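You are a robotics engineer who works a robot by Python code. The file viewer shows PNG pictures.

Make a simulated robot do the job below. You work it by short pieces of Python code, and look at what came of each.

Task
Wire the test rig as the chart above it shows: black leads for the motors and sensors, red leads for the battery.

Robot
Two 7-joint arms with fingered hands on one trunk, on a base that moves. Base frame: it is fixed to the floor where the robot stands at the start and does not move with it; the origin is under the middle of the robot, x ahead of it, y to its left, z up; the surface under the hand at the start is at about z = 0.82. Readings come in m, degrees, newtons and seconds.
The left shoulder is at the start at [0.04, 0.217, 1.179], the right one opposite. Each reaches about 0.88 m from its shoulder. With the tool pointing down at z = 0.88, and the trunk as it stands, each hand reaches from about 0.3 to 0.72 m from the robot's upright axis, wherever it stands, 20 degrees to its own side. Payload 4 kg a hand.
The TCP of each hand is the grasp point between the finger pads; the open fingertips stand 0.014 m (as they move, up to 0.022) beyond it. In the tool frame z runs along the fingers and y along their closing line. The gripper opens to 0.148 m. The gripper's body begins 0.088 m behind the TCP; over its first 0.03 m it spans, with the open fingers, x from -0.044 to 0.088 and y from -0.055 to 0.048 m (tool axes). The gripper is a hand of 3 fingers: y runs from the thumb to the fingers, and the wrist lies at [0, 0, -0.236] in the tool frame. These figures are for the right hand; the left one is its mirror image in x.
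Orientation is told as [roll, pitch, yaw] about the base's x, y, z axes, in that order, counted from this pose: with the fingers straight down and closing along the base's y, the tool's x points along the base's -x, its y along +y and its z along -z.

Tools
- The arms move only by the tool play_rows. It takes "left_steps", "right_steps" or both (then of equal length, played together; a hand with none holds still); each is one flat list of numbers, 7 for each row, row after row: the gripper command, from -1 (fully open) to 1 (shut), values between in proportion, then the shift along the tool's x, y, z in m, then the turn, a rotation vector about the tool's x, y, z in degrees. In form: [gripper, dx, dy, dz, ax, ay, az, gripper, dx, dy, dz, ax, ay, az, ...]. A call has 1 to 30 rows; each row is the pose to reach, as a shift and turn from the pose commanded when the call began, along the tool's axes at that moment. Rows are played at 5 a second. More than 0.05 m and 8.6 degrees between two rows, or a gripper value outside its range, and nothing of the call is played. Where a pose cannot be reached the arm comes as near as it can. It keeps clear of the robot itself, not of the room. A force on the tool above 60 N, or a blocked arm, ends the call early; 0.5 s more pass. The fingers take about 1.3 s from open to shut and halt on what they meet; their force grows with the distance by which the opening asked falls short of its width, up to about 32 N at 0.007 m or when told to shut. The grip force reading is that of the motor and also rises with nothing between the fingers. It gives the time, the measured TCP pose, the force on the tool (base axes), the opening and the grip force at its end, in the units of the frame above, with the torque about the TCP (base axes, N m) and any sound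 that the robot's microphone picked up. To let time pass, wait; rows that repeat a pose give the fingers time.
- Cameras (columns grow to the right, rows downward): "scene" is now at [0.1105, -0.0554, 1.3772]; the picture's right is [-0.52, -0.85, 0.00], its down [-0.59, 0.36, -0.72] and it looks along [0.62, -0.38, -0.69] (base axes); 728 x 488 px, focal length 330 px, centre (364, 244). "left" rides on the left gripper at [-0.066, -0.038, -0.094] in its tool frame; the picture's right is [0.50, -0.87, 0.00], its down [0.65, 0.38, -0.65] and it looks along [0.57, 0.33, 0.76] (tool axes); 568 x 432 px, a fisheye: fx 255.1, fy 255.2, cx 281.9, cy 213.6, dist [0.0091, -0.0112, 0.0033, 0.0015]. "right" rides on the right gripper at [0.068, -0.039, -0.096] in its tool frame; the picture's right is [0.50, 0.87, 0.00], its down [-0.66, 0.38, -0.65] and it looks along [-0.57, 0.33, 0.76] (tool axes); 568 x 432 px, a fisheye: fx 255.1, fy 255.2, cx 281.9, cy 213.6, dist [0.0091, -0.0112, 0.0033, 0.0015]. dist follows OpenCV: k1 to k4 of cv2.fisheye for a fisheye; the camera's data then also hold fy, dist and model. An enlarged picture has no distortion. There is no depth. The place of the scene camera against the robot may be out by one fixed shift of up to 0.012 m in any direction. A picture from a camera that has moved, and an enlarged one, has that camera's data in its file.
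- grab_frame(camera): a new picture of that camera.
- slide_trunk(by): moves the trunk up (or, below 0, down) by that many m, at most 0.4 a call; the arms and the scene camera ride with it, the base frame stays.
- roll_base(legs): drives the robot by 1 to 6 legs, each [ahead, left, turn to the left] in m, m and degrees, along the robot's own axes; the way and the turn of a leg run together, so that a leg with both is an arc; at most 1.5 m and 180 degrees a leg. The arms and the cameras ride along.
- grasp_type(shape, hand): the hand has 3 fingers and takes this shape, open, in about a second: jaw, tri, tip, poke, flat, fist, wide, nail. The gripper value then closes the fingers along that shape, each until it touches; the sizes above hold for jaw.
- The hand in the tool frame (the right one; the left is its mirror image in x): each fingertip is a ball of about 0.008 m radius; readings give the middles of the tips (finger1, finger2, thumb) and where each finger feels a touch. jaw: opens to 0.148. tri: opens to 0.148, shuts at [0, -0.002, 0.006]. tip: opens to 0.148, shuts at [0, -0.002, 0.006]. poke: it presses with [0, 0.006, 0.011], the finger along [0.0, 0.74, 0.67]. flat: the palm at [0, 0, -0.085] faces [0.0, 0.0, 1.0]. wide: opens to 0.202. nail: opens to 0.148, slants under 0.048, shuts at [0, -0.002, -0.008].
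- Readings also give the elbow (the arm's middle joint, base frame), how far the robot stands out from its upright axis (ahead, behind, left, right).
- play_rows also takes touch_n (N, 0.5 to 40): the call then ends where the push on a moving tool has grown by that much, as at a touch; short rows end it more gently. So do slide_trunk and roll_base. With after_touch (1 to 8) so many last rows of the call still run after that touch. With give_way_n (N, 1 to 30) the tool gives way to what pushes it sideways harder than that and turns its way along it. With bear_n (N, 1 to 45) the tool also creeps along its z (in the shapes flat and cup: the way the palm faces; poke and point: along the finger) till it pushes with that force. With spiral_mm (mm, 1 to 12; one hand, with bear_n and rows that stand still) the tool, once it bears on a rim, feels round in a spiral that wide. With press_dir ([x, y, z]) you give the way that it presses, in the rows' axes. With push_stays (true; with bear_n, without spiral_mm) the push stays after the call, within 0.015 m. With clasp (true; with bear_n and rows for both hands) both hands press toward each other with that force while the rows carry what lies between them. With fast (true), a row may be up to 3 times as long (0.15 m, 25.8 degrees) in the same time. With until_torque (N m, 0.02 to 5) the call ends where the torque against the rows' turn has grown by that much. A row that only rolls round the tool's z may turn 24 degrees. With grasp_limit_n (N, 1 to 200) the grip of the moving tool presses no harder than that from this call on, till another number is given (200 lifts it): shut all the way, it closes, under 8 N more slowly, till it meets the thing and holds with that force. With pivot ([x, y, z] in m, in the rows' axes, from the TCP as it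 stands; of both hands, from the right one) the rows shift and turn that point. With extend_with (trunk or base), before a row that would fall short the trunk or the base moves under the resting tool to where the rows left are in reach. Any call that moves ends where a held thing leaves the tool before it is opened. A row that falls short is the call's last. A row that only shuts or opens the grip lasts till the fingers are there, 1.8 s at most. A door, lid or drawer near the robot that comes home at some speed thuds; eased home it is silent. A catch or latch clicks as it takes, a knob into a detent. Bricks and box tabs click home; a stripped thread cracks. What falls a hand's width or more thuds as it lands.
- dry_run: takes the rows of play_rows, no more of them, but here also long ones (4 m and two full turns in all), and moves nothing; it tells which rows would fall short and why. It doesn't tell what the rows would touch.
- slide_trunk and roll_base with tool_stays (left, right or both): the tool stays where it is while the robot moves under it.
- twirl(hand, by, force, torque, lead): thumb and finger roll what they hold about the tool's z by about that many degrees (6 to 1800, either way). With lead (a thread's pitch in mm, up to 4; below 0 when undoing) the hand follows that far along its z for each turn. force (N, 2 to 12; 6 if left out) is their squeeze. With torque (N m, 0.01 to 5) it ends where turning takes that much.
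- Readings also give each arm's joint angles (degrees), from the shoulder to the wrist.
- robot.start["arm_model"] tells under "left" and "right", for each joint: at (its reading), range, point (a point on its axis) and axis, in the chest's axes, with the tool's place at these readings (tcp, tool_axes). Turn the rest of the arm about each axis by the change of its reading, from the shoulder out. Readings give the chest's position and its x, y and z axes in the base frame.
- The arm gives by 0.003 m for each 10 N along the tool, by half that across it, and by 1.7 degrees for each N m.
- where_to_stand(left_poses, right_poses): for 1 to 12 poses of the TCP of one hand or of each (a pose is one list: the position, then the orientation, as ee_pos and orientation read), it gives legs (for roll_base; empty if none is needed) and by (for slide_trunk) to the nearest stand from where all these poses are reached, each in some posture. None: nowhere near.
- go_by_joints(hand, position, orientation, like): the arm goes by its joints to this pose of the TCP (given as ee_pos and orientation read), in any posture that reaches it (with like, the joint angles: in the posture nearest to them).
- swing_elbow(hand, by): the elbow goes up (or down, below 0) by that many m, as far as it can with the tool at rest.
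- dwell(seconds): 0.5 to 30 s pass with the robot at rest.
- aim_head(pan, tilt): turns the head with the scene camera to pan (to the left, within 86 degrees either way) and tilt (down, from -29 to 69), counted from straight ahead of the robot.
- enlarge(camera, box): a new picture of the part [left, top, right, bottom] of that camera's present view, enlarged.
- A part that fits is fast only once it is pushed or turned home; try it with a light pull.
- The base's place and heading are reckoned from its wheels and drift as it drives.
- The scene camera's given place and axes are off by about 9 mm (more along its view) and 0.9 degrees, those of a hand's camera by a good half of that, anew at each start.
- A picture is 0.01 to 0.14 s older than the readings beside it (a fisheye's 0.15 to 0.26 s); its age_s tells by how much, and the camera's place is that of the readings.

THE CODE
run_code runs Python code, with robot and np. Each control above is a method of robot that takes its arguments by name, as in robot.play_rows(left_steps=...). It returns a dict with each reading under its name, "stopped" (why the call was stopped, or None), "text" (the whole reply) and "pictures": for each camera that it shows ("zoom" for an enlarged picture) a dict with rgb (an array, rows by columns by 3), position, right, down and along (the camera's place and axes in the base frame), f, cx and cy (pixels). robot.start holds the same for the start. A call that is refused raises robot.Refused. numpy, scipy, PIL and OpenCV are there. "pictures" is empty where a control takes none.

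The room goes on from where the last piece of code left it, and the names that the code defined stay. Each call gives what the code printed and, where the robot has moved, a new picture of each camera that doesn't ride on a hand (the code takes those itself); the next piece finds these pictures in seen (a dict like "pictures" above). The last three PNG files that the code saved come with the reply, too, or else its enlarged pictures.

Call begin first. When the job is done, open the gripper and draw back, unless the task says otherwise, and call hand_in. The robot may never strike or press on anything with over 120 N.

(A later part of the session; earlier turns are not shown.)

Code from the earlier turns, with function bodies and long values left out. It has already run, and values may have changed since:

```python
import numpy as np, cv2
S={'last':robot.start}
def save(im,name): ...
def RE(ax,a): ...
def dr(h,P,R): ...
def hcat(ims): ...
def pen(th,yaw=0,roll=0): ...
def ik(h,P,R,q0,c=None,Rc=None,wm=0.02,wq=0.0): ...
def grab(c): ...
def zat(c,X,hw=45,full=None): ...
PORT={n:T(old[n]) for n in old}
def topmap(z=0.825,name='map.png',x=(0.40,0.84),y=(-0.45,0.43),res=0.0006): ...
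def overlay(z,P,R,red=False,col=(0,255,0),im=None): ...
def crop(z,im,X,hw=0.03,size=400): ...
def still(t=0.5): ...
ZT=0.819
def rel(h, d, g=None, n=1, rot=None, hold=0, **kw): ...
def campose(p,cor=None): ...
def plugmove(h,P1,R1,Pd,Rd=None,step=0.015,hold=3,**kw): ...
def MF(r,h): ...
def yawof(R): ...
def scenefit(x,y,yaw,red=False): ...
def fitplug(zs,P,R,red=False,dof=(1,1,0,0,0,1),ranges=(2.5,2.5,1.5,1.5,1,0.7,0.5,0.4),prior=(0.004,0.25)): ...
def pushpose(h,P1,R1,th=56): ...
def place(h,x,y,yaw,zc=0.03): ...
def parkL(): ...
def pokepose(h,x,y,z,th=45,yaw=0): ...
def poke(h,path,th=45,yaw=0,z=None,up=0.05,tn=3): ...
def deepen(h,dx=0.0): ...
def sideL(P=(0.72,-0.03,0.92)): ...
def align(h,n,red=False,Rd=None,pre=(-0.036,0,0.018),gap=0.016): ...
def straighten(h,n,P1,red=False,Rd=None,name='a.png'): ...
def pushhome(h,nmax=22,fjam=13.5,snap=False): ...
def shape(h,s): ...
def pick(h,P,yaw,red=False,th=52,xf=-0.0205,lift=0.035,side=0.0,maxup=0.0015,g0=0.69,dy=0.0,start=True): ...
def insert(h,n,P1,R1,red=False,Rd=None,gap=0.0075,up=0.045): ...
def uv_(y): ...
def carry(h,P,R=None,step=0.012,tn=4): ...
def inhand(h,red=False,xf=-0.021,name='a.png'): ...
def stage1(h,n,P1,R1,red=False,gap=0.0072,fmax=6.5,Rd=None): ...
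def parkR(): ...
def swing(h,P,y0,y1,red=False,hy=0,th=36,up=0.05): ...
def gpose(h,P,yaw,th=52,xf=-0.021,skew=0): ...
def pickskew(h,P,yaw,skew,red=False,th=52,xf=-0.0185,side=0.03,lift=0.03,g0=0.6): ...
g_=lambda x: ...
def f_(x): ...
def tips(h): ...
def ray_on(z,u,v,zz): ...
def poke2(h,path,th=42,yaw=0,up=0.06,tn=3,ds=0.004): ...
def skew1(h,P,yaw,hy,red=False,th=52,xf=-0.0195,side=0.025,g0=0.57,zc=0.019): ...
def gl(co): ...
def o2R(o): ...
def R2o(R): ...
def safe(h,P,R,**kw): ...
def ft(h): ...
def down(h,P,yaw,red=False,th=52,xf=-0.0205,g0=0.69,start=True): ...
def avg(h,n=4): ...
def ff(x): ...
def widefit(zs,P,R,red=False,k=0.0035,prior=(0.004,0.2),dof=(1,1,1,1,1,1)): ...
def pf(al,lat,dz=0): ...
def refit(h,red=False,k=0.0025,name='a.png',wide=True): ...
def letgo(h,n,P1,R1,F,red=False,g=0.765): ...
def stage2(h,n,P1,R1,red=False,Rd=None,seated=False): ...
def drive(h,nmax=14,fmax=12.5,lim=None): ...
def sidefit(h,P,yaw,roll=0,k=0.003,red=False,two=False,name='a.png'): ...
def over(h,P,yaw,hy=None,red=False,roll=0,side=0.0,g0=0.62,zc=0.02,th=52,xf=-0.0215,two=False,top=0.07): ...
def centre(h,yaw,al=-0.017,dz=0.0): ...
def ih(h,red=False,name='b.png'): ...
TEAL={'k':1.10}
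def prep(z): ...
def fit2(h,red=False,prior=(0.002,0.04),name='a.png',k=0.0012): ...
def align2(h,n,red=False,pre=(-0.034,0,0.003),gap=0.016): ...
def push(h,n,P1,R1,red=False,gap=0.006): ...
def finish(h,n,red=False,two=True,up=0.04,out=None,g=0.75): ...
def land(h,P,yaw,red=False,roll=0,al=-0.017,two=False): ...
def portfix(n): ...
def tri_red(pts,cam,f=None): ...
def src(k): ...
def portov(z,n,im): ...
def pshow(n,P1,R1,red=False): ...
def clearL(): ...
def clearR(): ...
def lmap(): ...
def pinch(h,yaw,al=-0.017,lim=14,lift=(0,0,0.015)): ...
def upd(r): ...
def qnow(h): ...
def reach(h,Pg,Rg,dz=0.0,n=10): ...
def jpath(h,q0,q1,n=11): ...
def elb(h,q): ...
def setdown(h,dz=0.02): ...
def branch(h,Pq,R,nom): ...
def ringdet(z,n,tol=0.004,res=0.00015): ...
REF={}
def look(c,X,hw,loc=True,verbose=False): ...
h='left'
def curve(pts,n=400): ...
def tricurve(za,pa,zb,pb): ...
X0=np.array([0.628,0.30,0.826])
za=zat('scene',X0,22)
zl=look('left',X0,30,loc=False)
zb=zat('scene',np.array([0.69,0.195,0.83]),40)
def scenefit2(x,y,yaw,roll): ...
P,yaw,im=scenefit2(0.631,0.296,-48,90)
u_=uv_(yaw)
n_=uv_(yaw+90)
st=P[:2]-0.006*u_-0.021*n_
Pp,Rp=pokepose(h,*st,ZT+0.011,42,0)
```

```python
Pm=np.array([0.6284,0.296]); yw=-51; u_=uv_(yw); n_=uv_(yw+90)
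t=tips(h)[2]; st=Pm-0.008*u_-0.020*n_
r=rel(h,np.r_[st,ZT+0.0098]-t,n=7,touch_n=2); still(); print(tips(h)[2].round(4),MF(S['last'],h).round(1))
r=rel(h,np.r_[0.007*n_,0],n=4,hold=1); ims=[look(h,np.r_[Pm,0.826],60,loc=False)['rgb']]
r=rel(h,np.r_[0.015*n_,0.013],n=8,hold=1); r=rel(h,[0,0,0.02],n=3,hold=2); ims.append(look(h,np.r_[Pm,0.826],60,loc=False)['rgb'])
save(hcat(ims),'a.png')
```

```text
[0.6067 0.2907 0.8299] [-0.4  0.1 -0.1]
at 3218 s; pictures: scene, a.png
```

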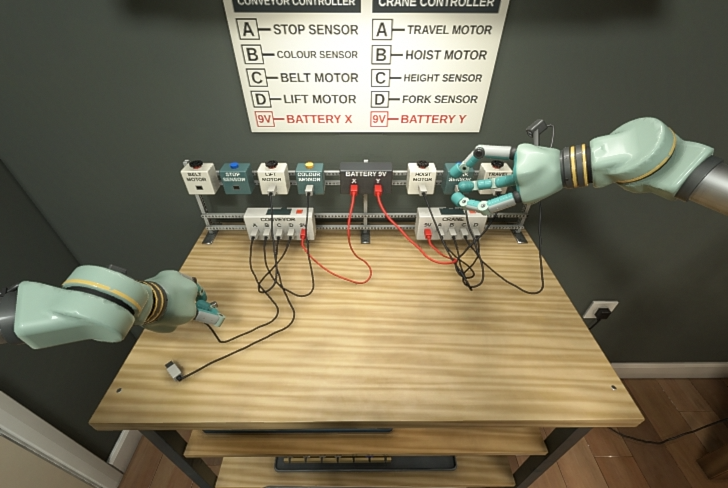

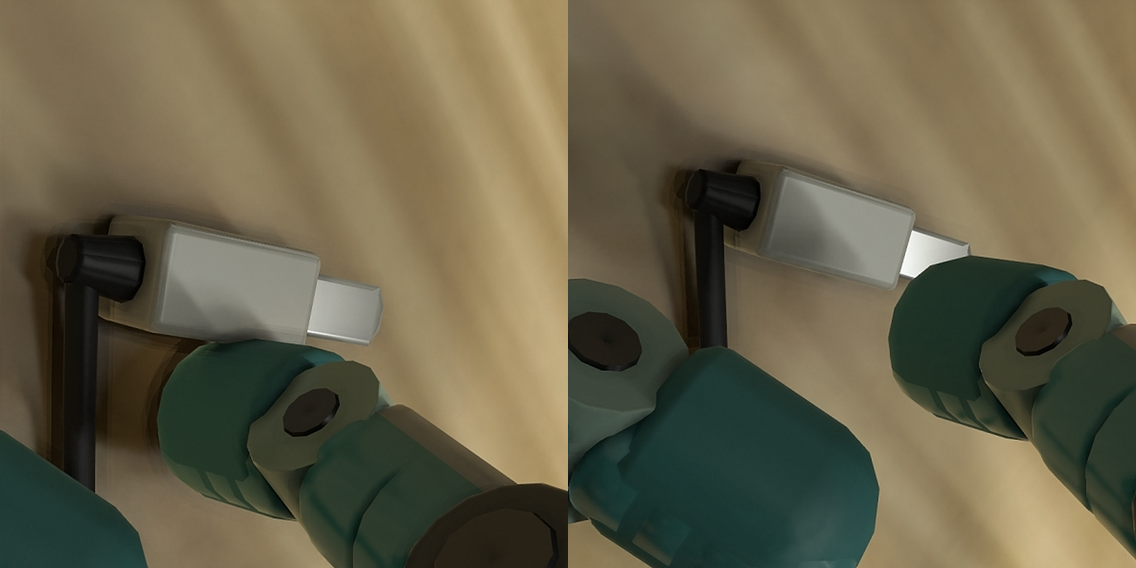

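```python
P1,y1=sidefit(h,np.r_[Pm+0.006*n_,0.826],-54,90)
Pm=P1[:2]; yw=y1
bt=Pm-0.032*uv_(yw)
pts=[bt+0.038*uv_(a_) for a_ in np.linspace(yw-30,20-20,7)]
t=tips(h)[2]
r=rel(h,np.r_[pts[0]-t[:2],0],n=4,hold=1); t=tips(h)[2]
r=rel(h,np.r_[pts[0],ZT+0.010]-t,n=8,touch_n=2); still(); print(tips(h)[2].round(4),MF(S['last'],h).round(1))
if not r['stopped']:
    for a_,b_ in zip(pts[:-1],pts[1:]): r=rel(h,np.r_[b_-a_,0],n=3,touch_n=3)
    still(); print(tips(h)[2].round(4))
    rel(h,np.r_[0.003*uv_(-70),0],hold=1); rel(h,[0,0,0.03],n=4,hold=1)
    save(hcat([grab(h)['rgb'],look(h,np.r_[bt+0.02*uv_(10),0.826],60,loc=False)['rgb']]),'b.png')
```

```text
fit [0.6364 0.2967 0.823 ] [ 90.    0.  -57.7] 0.99 159 4.36 [ 0.5 -0.2 -0.1]
 tips [[-0.0425, -0.0253, 0.0613], [-0.0153, -0.043, 0.0619]]
[0.6216 0.2865 0.8283] [-0.3  0.5 -0.1]
[0.6596 0.3252 0.8285]
at 3231 s; pictures: scene, a.png, b.png
```

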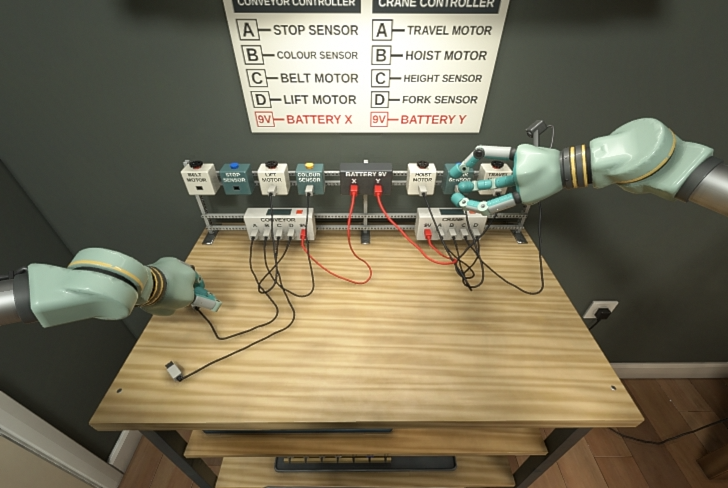

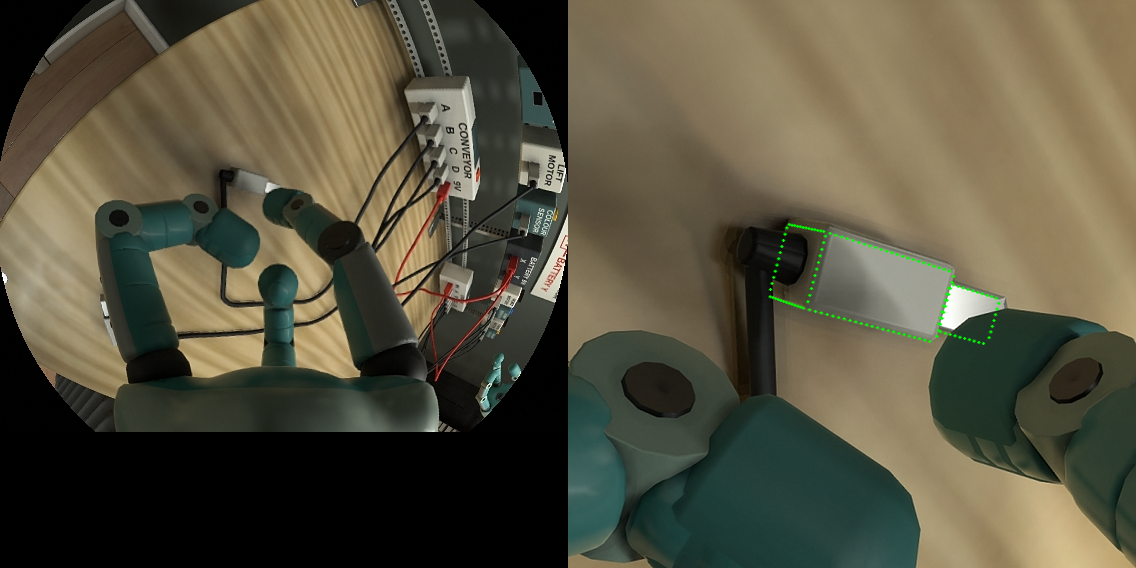

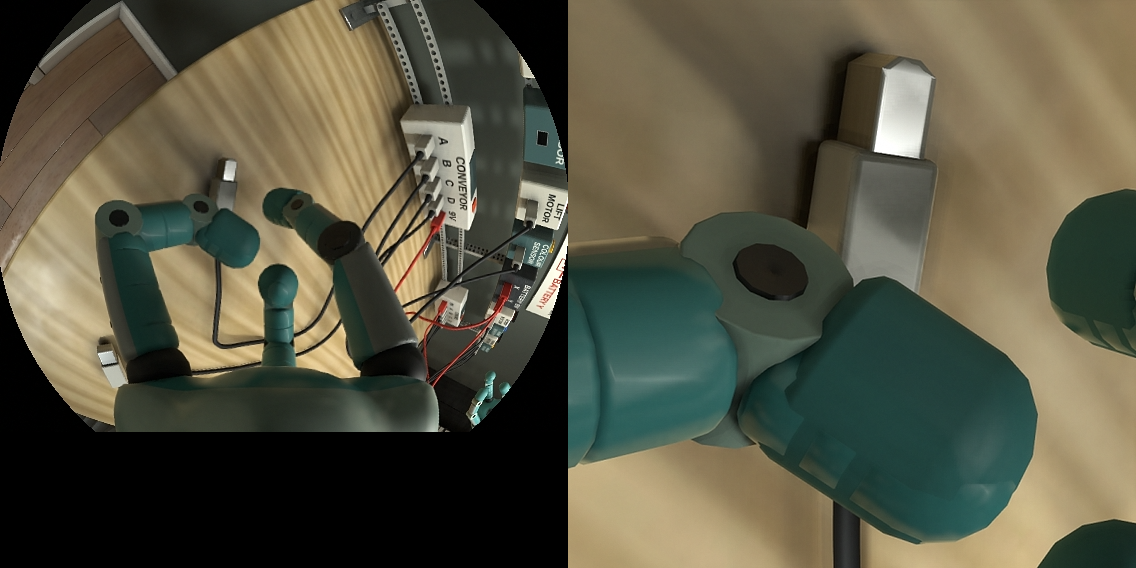

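```python
rel(h,[-0.035,-0.005,0.0],n=3,hold=2); still(0.5)
P1,y1=sidefit(h,np.r_[bt+0.032*uv_(28),0.826],28,90,k=0.005); print(tips(h)[2].round(4))
```

```text
fit [0.6505 0.3417 0.831 ] [90.   0.  38.6] 0.9 259 5.27 [0.2 0.  0.2]
 tips [[-0.0517, 0.0286, 0.0504], [-0.0723, 0.0034, 0.051]]
[0.6249 0.3165 0.8587]
at 3233 s; pictures: scene, a.png
```

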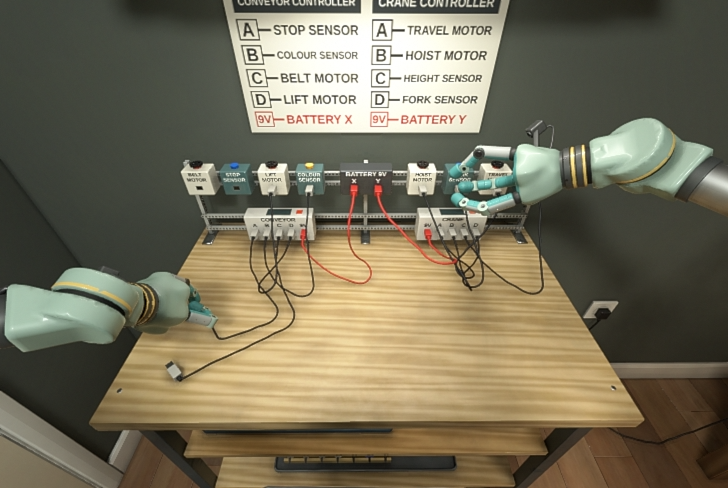

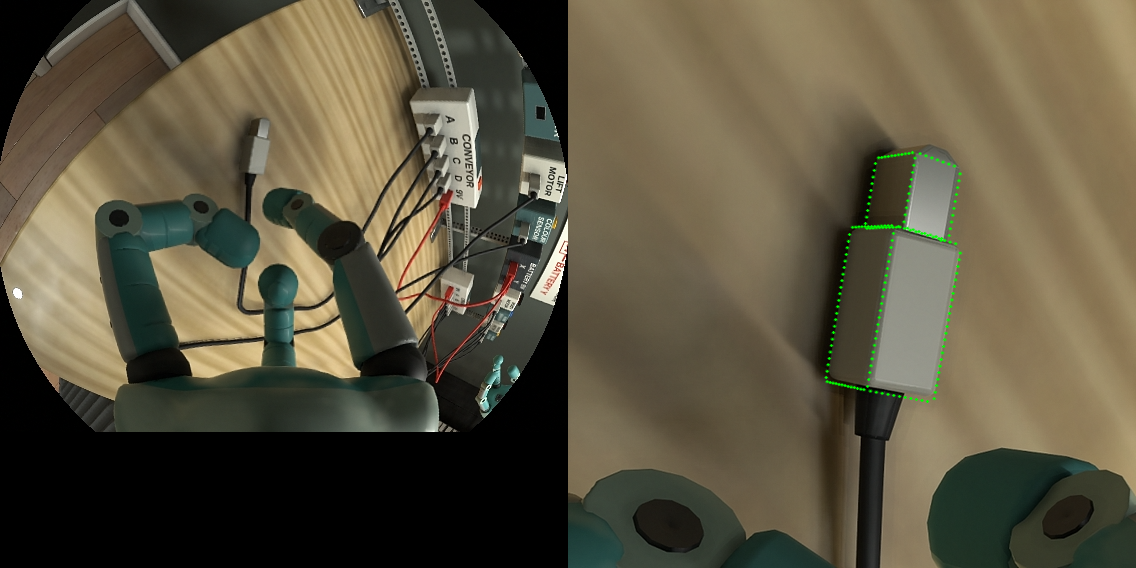

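```python
Pf,Rf,sc,nn=fitplug(S['zs'] if False else [look(h,P1-0.008*np.r_[uv_(y1),0],62,loc=False)],np.array([0.6525,0.341,ZT+0.007]),RE('z',y1)@RE('x',90),False,ranges=(3,2.5,2,1.5,1,0.7,0.5)); print(Pf.round(4),yawof(Rf),sc)
yw=yawof(Rf); m_=uv_(yw-90); c_=Pf[:2]-0.010*uv_(yw)+0.0005*m_
t=tips(h)[2]; rel(h,np.r_[c_-t[:2],0.848-t[2]],n=5,hold=2); still(0.5)
t=tips(h)[2]; rel(h,np.r_[c_-t[:2],0],n=1,hold=2)
r=rel(h,[0,0,-0.011],n=8,touch_n=1.5); still(); print(tips(h)[2].round(4),MF(S['last'],h).round(1))
ims=[look(h,np.r_[c_,0.826],60,loc=False)['rgb']]
if MF(S['last'],h)[2]<1.2: r=rel(h,[0,0,-0.0008],hold=3); print(MF(r,h).round(1))
for dm,dz in [(0.0025,0.0006),(0.0028,0.0005),(0.003,0.0003),(0.003,0.0),(0.004,-0.0005),(0.004,-0.0015)]:
    r=rel(h,np.r_[dm*m_,dz],hold=2); print(MF(r,h).round(1),end=' ')
ims.append(look(h,np.r_[c_,0.826],60,loc=False)['rgb'])
rel(h,[0,0,0.02],n=4); rel(h,[-0.03,0,0],n=3,hold=2); ims.append(look(h,np.r_[c_+0.012*m_,0.826],60,loc=False)['rgb'])
save(hcat(ims),'a.png')
```

```text
[0.6527 0.34   0.826 ] 38.697356311064254 0.8446969696969697
STOP stopped in row 8 (left hand): the force on the tool changed by as much as was asked; the commanded pose now lies on the row's line, as far along as the tool got
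[0.6448 0.3339 0.8395] [-0.4 -0.4  1.6]
[-0.4 -0.   0.1] [ 0.1 -0.4 -0.1] [-0.2  0.2  0.2] [0.1 0.  0.3] [-0.2 -0.   0.1] [ 0.   0.1 -0.1]
at 3246 s; pictures: scene, a.png
```

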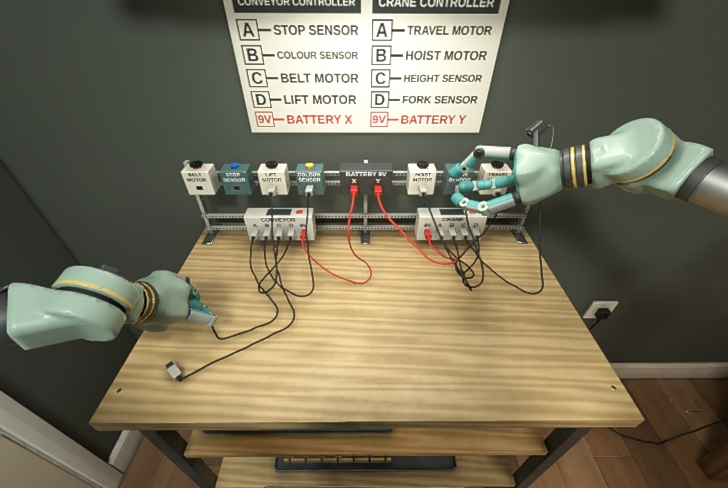

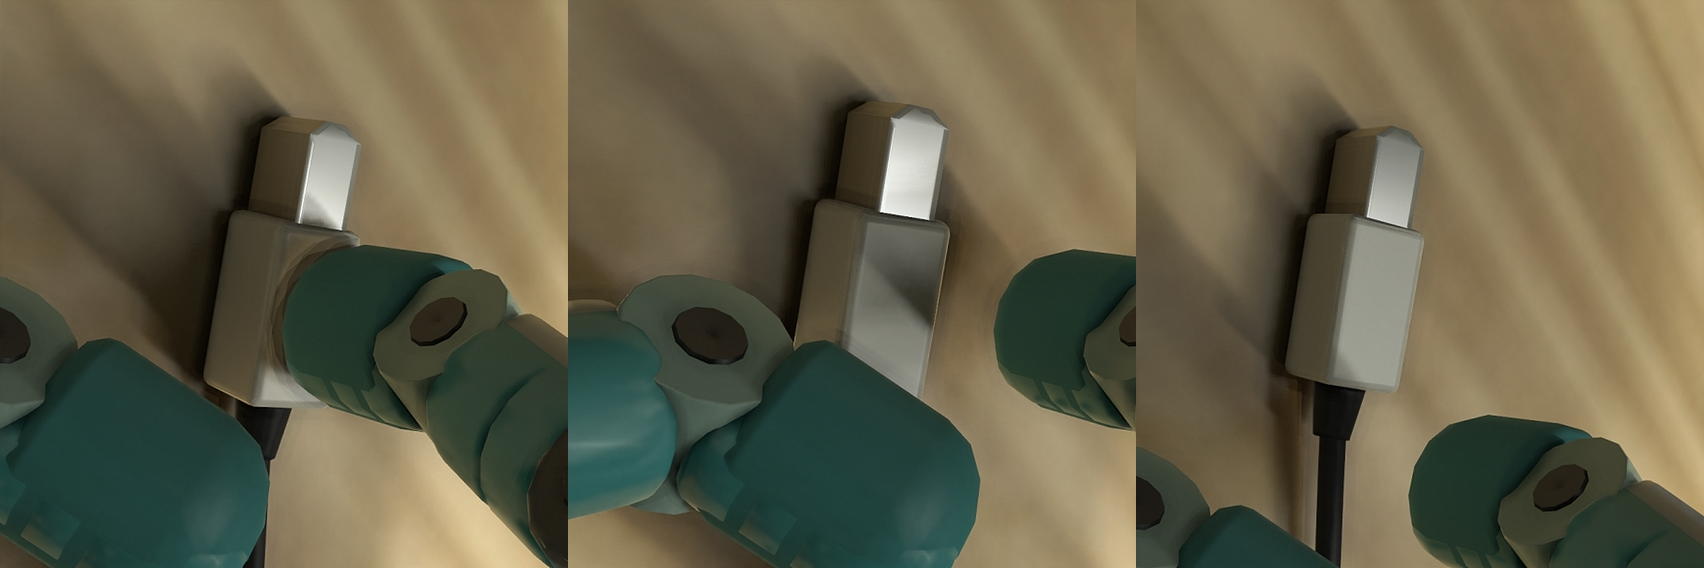

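```python
c2=c_-0.0015*m_
t=tips(h)[2]; rel(h,np.r_[c2-t[:2],0.846-t[2]],n=6,hold=2); still(0.5)
t=tips(h)[2]; rel(h,np.r_[c2-t[:2],0],n=1,hold=2)
r=rel(h,[0,0,-0.009],n=8,touch_n=1.5); still(); print(tips(h)[2].round(4),MF(S['last'],h).round(1))
r=rel(h,[0,0,-0.0008],hold=3); print(MF(r,h).round(1))
ims=[]
for i in range(7):
    F=MF(r,h); dz=np.clip((F[2]-3)*0.0003,-0.0006,0.001) if i<5 else 0
    r=rel(h,np.r_[0.0025*m_,dz],hold=2); print(MF(r,h).round(1),end=' ')
    if i in (2,6): ims.append(look(h,np.r_[c_,0.826],60,loc=False)['rgb'])
rel(h,[0,0,0.02],n=4); rel(h,[-0.03,0,0],n=3,hold=2); ims.append(look(h,np.r_[c_+0.012*m_,0.826],60,loc=False)['rgb'])
save(hcat(ims),'a.png')
```

```text
[0.6448 0.3331 0.8385] [-0.   0.4  1.6]
[0.2 0.5 2.5]
[0.2 1.2 3.9] [-0.3  0.5  4.4] [-0.2  0.7  3.7] [-0.1  0.1  2.4] [0.6 0.1 2.6] [ 0.7 -0.4  1.5] [ 0.5  0.  -0.1]
at 3260 s; pictures: scene, a.png
```

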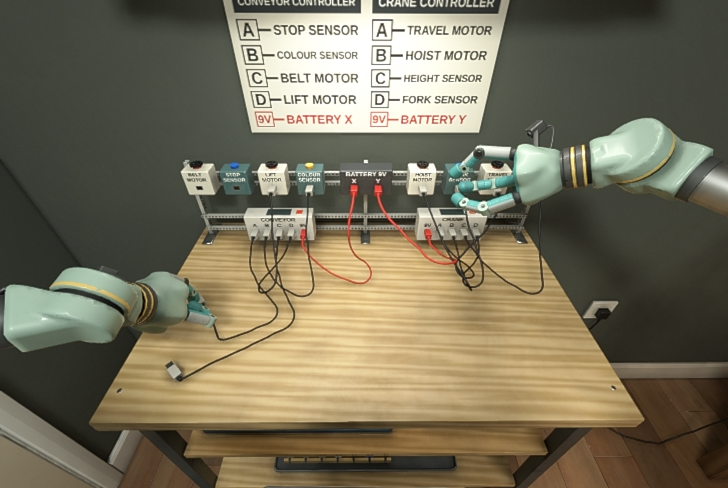

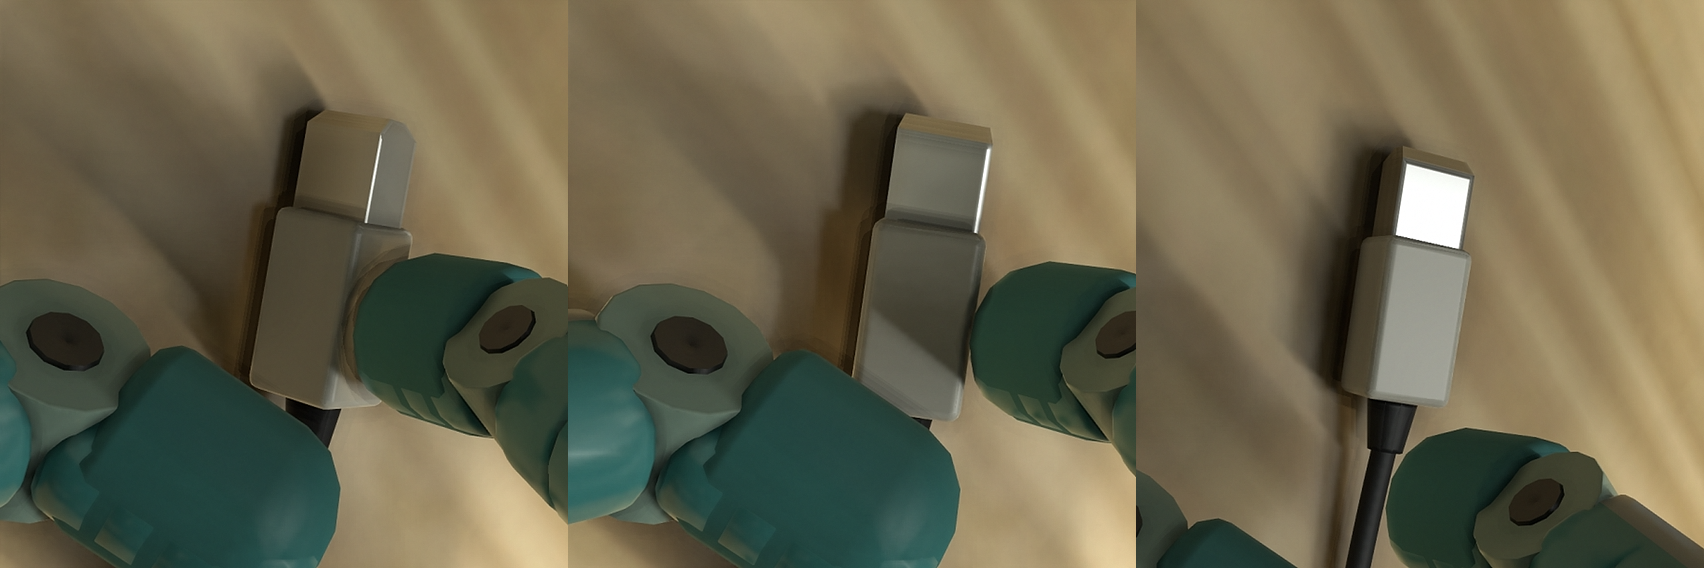

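```python
rel(h,[-0.02,0.02,0.07],n=4,hold=1); shape(h,'jaw')
Pf,Rf,sc,nn=fitplug([look(h,np.r_[c_+0.012*m_,0.826],40,loc=False)],np.r_[Pf[:2]+0.013*m_,ZT+0.006],RE('z',yw),False,ranges=(4,3,2.5,2,1.5,1,0.7,0.5)); print(Pf.round(4),yawof(Rf),sc)
P,yaw=Pf,yawof(Rf)
Pg,Rg=gpose(h,P,yaw,52,-0.0215,0); print(dr(h,Pg+[0,0,0.07],Rg)); print(ik(h,Pg,Rg,qnow(h)))
P,yaw,im=scenefit(P[0],P[1],yaw); save(im,'b.png')
```

```text
[0.6601 0.3311 0.825 ] 40.84073969600496 0.8643410852713178
every row is in reach
left fingertips at the last pose, as now bent (base frame): [[0.706, 0.083, 0.897], [0.72, 0.045, 0.897], [0.733, 0.071, 0.923]]
(array([  67.24700717,   43.19977144,  -89.75263218,  110.51681312,
         64.37057641, -125.51245653,  -26.37841863]), np.float64(0.00011656756766550659), np.float64(33.48318687584198), array([0.38360112, 0.44149869, 1.03490637]))
scene [0.6597 0.3337 0.825 ] [ 0.   0.  42.1] 0.85 255
at 3266 s; pictures: scene, b.png
```

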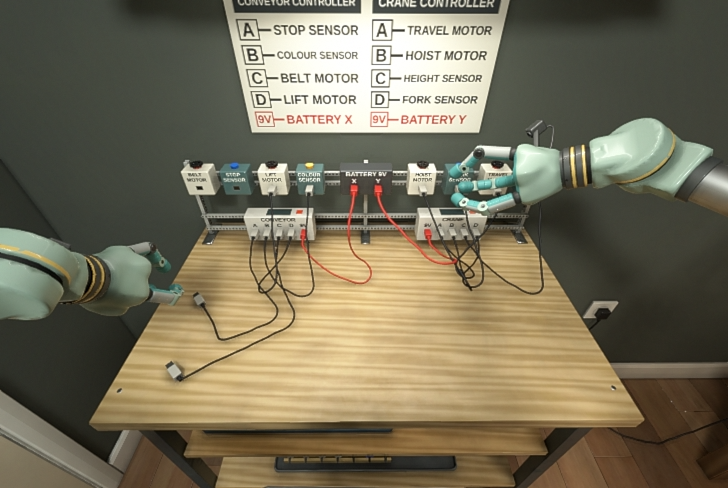

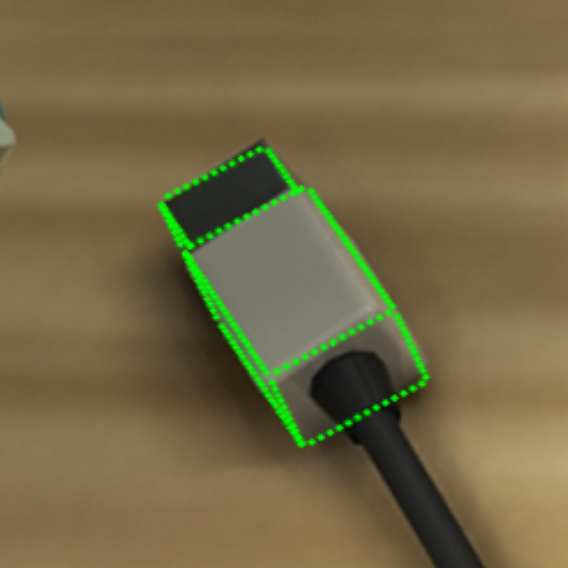

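```python
P=np.array([0.66,0.3325,0.825]); yaw=41.3
P,yaw=over(h,P,yaw,hy=38); print(qnow(h))
```

```text
fit [0.66   0.3329 0.825 ] [ 0.   0.  39.6] 0.84 163 5.0 [ 0.2 -0.2  0.3]
 tips [[-0.0201, 0.0202, 0.0178], [-0.0211, -0.0186, 0.0185]]
[  81.5   45.  -106.7  114.8   66.1 -116.9  -23.3]
at 3272 s; pictures: scene, a.png
```

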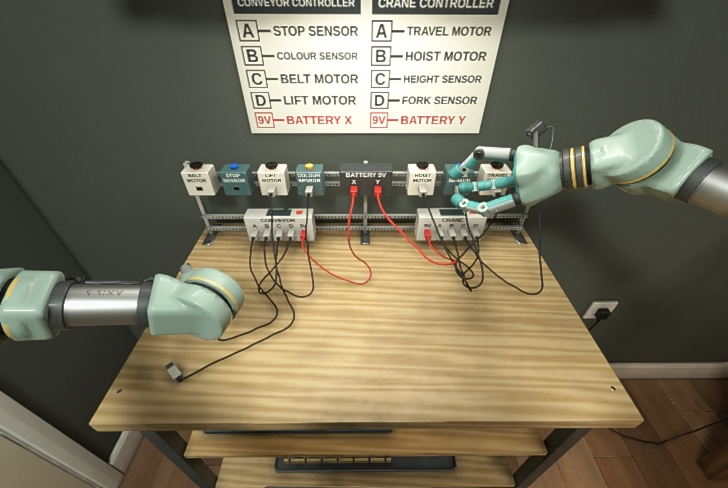

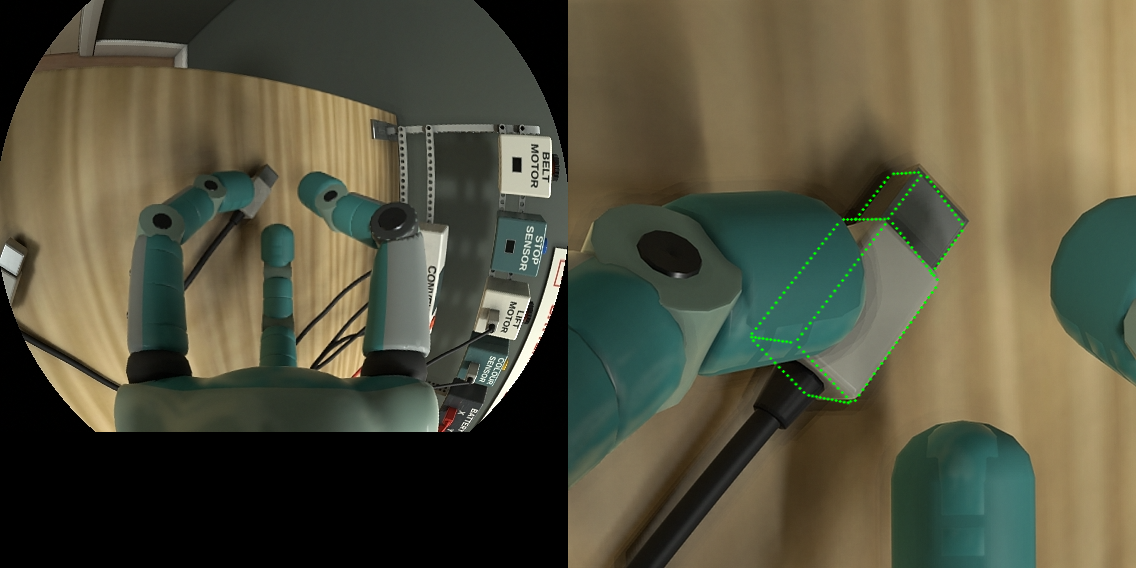

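```python
P,yaw=land(h,P,yaw)
pinch(h,yaw)
ih(h)
```

```text
STOP stopped in row 7 (left hand): the force on the tool changed by as much as was asked; the commanded pose now lies on the row's line, as far along as the tool got
fit [0.661 0.332 0.825] [ 0.   0.  39.2] 0.94 198 4.54 [-0.  -0.2  0.8]
 tips [[-0.017, 0.0185, 0.0013], [-0.0179, -0.0185, 0.0022]]
STOP stopped in row 5 (left hand): the force on the tool changed by as much as was asked; the commanded pose now lies on the row's line, as far along as the tool got
w 0.0213 f 0.0 r=[0.0174 0.0192 0.0191] z=[0.0059 0.0058 0.0066] F=[-0.1  0.8  1.1] touch=[[-0.0174, 0.0156, 0.0111], [0.0193, 0.0155, 0.011], None]
w 0.0175 f 12.5 r=[0.0125 0.0131 0.0079] z=[0.0039 0.0045 0.0022] F=[-0.1  0.   0.2] touch=[[-0.006, 0.0047, 0.004], [0.008, 0.0051, 0.0035], [0.0001, -0.0027, 0.0059]]
w 0.0180 f 14.3 r=[0.0124 0.0134 0.0077] z=[0.002  0.004  0.0012] F=[0.3 0.1 0.1] touch=[[-0.0062, 0.0027, 0.0028], [0.0072, 0.0038, 0.0043], [0.0003, -0.0028, 0.005]]
w 0.0172 f 13.8 r=[0.0123 0.0144 0.0079] z=[0.0036 0.0043 0.0022] F=[ 0.2  0.1 -0. ] touch=[[-0.0071, 0.0039, 0.003], [0.0071, 0.0049, 0.004], [-0.0003, -0.003, 0.0049]]
w 0.0171 f 13.6 r=[0.0123 0.0129 0.0093] z=[0.0036 0.0035 0.002 ] F=[-0.2 -0.1 -0.1] touch=[[-0.007, 0.0043, 0.0025], [0.0069, 0.0046, 0.0038], [-0.0003, -0.003, 0.0067]]
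0.95 102 4.63 inhand [ 0.0215 -0.0024 -0.0094] [-0.4 -8.4  4.3]
at 3287 s; pictures: scene, a.png, b.png
```

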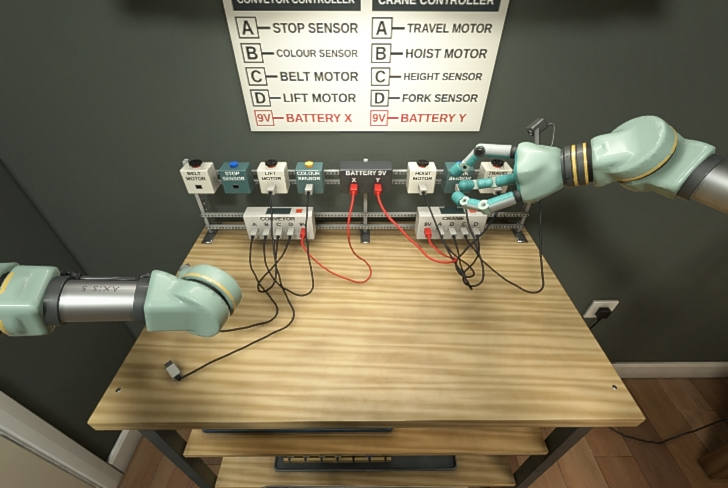

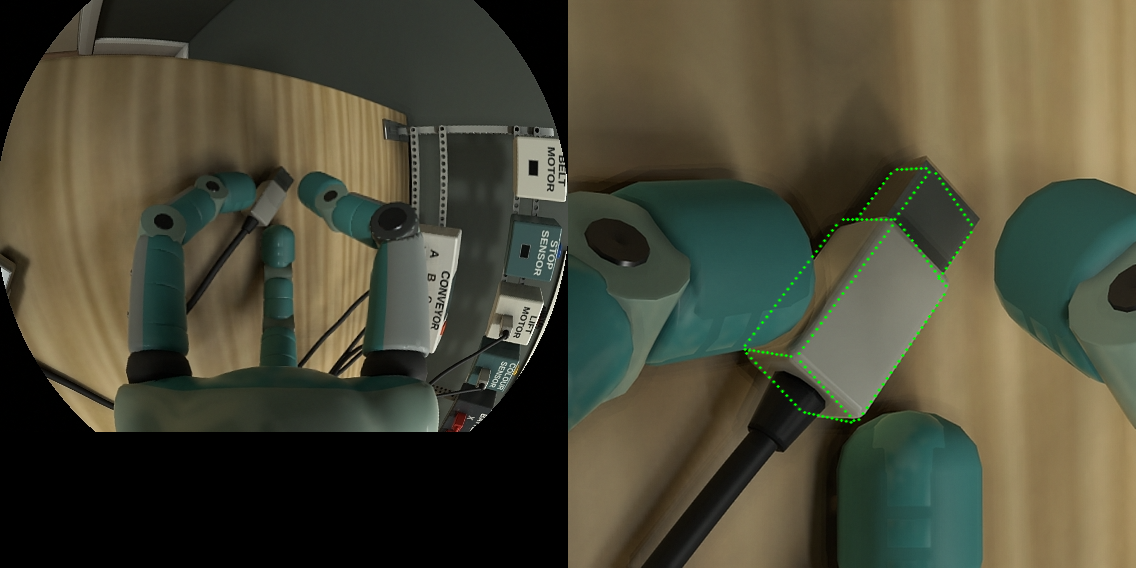

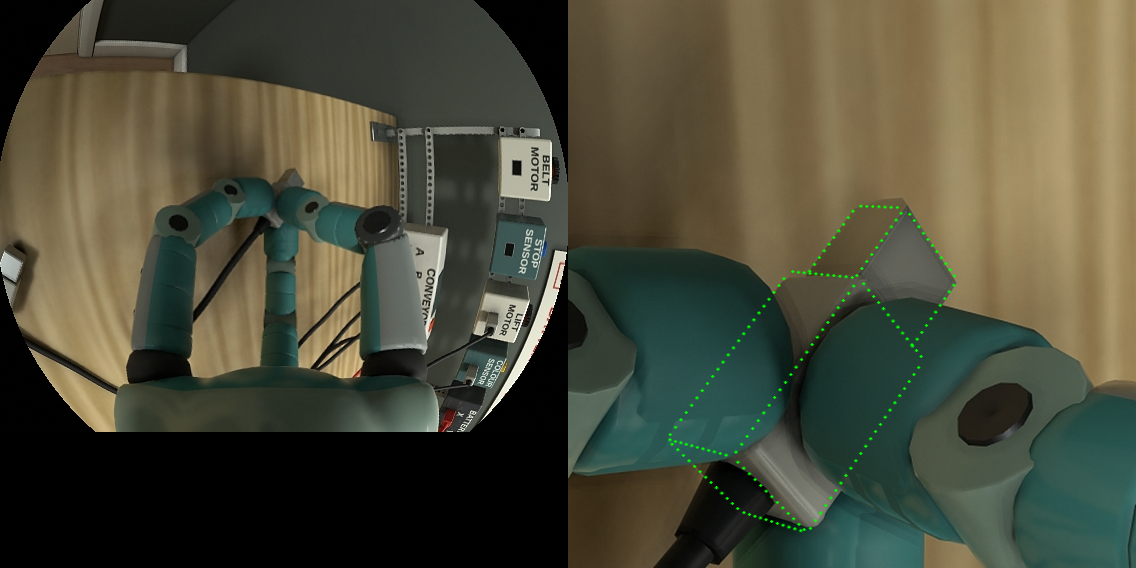

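```python
carry(h,[0.62,0.37,0.88],pen(52,20),step=0.008,tn=3)
carry(h,[0.655,0.34,0.99],pen(50,-4),step=0.008,tn=3); still(0.5)
s1=grab('scene')
carry(h,[0.745,0.265,0.997],pen(49,-4),step=0.008,tn=3); still(0.5); print(ft(h),qnow(h))
ih(h); save(s1['rgb'],'a.png')
```

```text
carry [0.62 0.37 0.88] [-0.6  1.2  0.4] 0.0165
carry [0.655 0.34  0.99 ] [ 0.8  0.9 -0.3] 0.0175
carry [0.745 0.265 0.997] [-0.1  1.  -0.7] 0.0175
w 0.0175 f 14.4 r=[0.0127 0.0129 0.0093] z=[0.0038 0.0035 0.0015] F=[-0.4 -0.1 -0.4] touch=[[-0.0078, 0.0046, 0.0043], [0.0074, 0.0059, 0.0049], [-0.0003, -0.0033, 0.0068]] [ 101.6   50.8 -105.7  103.1   68.6  -62.8  -97.3]
0.97 100 5.48 inhand [ 0.0209 -0.0019 -0.0088] [ 1.  -4.4  3.5]
at 3302 s; pictures: scene, b.png, a.png
```

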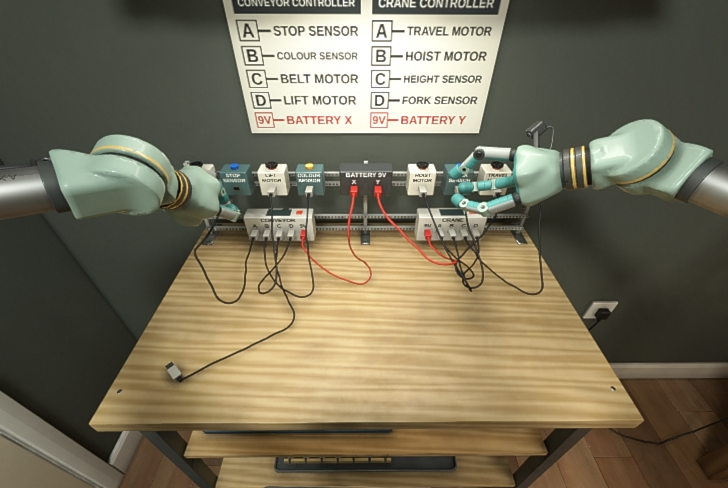

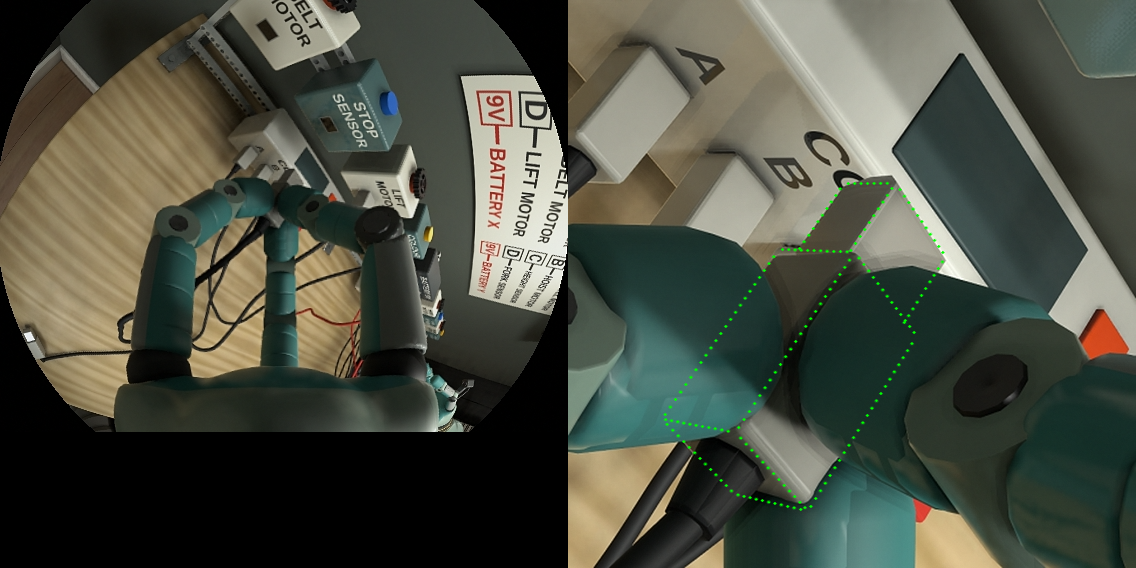

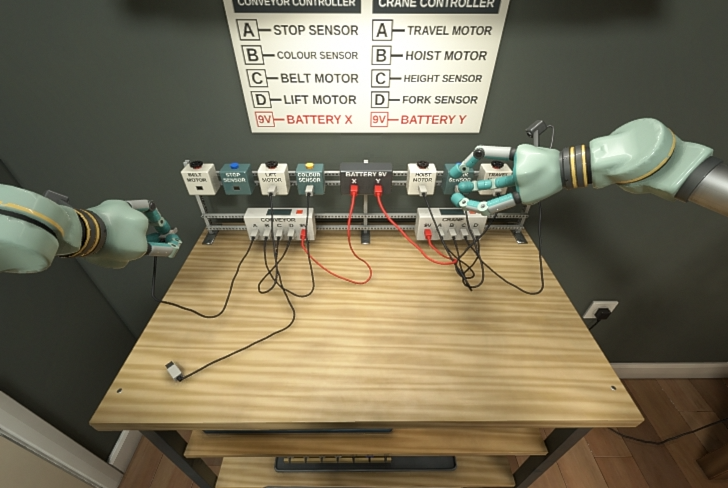

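```python
n='stop'; TEAL['k']=1.5
safe('right',[0.70,-0.10,1.08],pen(65,64),step=0.025)
safe('right',[0.712,0.083,1.055],pen(65,65),step=0.02); still(0.6); print(qnow('right'))
REF.clear(); REF['n']='stop'
P1,R1=refit(h); pshow(n,P1,R1)
save(grab('right')['rgb'],'b.png')
```

```text
[  98.5   22.5 -102.5   84.7  -69.8   20.   -23.4]
<left ref 0.27> <right ref 0.00> plug [0.765  0.2613 0.9869] [-0.4  6.4 -7. ] 0.94 274 5.03
inhand [ 0.0194 -0.0023 -0.0099] [ 0.1 -0.8 -3. ]
left 0.27 [ 0.      0.0001 -0.0002]; right 0.0 [-0.     -0.0073  0.0058];
at 3308 s; pictures: scene, a.png, b.png
```

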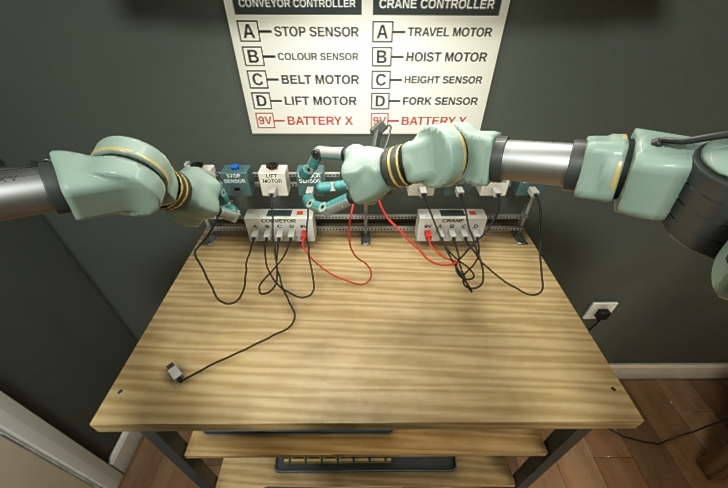

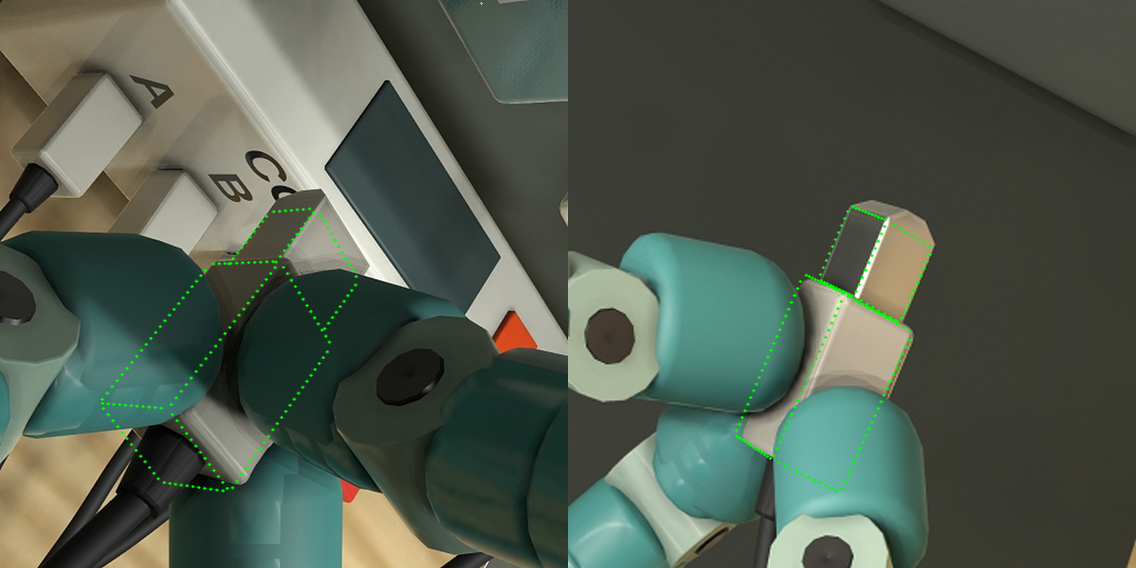

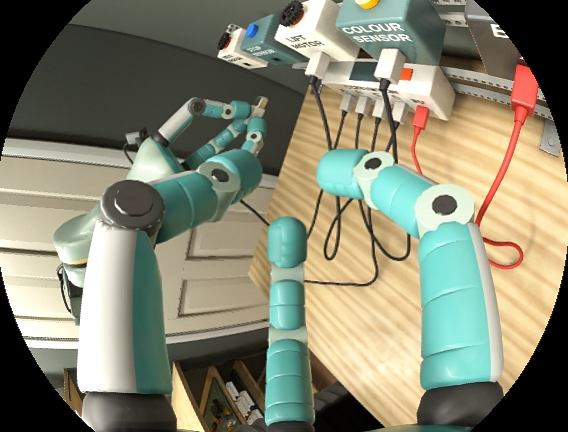

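```python
def setref(n_,cams=('left','right')):
    REF['n']=n_; ims=[]
    for c in cams:
        f=grab(c); dist=np.linalg.norm(campose(f)[0]-PORT[n_]); REF['hold']=False; REF.pop(c,None)
        z=look(c,PORT[n_],float(np.clip(6/dist,20,45))); print(c,REF.get(c,np.zeros(6)).round(4))
        ims.append(portov(z,n_,z['rgb'].copy()))
    REF['hold']=True; save(hcat(ims),'b.png')
REF.clear(); setref(n)
P1,R1=refit(h); pshow(n,P1,R1)
```

```text
<left ref 0.74> left [-0.001   0.      0.0002 -0.     -0.0004 -0.0001]
<right ref 0.90> right [-0.0008  0.0011  0.0007 -0.0008 -0.0004 -0.0003]
<left ref 0.27> <right ref 0.00> plug [0.7636 0.264  0.9855] [ 1.7  4.8 -5.8] 0.93 294 5.21
inhand [ 0.0198 -0.0009 -0.008 ] [ 2.  -2.4 -1.8]
left 0.27 [-0.     -0.0029 -0.0023]; right 0.0 [-0.     -0.0065  0.0056];
at 3308 s; pictures: b.png, a.png
```

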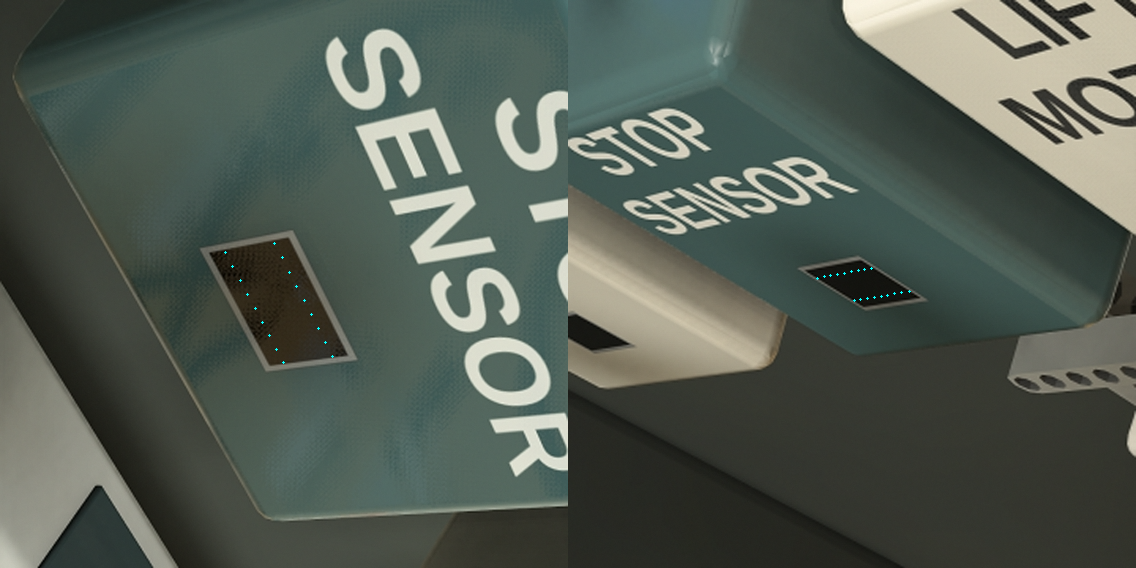

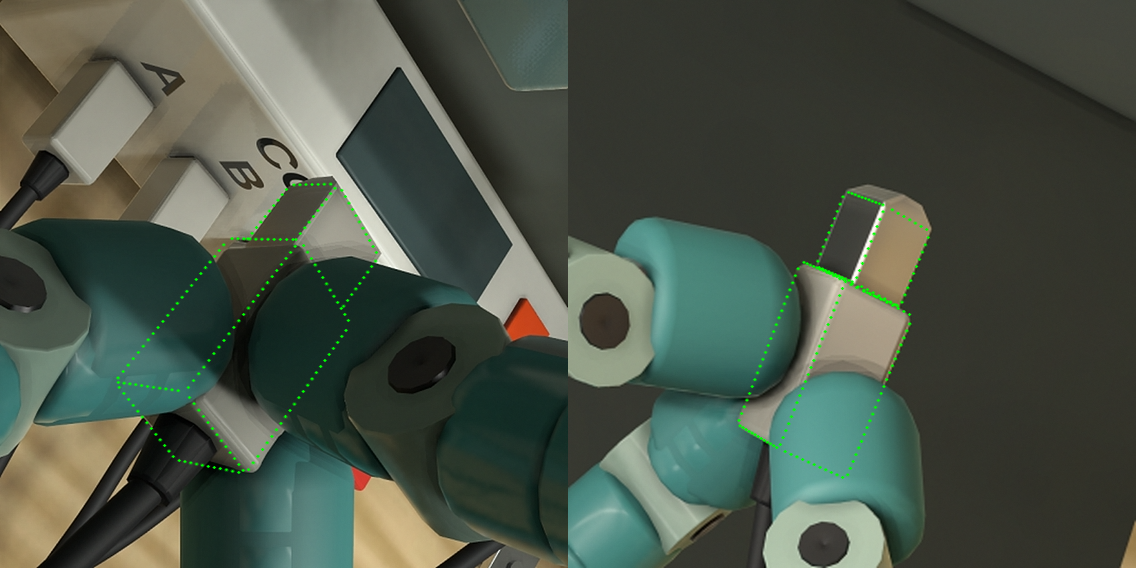

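```python
r=plugmove(h,P1,R1,PORT[n]+[-0.030,0,0.001],np.eye(3),step=0.005,touch_n=3); print(r['stopped']); still(0.6)
setref(n); P1,R1=refit(h,k=0.002); print((P1-PORT[n]).round(4)); pshow(n,P1,R1); print(ft(h))
```

```text
None
<left ref 0.65> left [-0.0005 -0.0004 -0.      0.0001 -0.0002 -0.0001]
<right ref 0.80> right [-0.0009  0.001   0.0007 -0.0008 -0.0004 -0.0003]
<left ref 0.65> <right ref 0.81> plug [0.7943 0.2616 0.9858] [-4.   0.8  0.3] 0.88 264 4.97
inhand [ 0.0194 -0.0013 -0.0076] [-1.7 -1.7 -1.3]
[-0.0305 -0.0015  0.0018]
left 0.65 [ 0. -0.  0.]; right 0.91 [ 0.     -0.0001 -0.    ]; 
w 0.0180 f 14.2 r=[0.0127 0.0136 0.0093] z=[0.0035 0.0026 0.0015] F=[ 0.4 -0.1  0. ] touch=[[-0.007, 0.0041, 0.0026], [0.0075, 0.0048, 0.0033], [-0.0003, -0.0024, 0.0063]]
at 3311 s; pictures: scene, b.png, a.png
```

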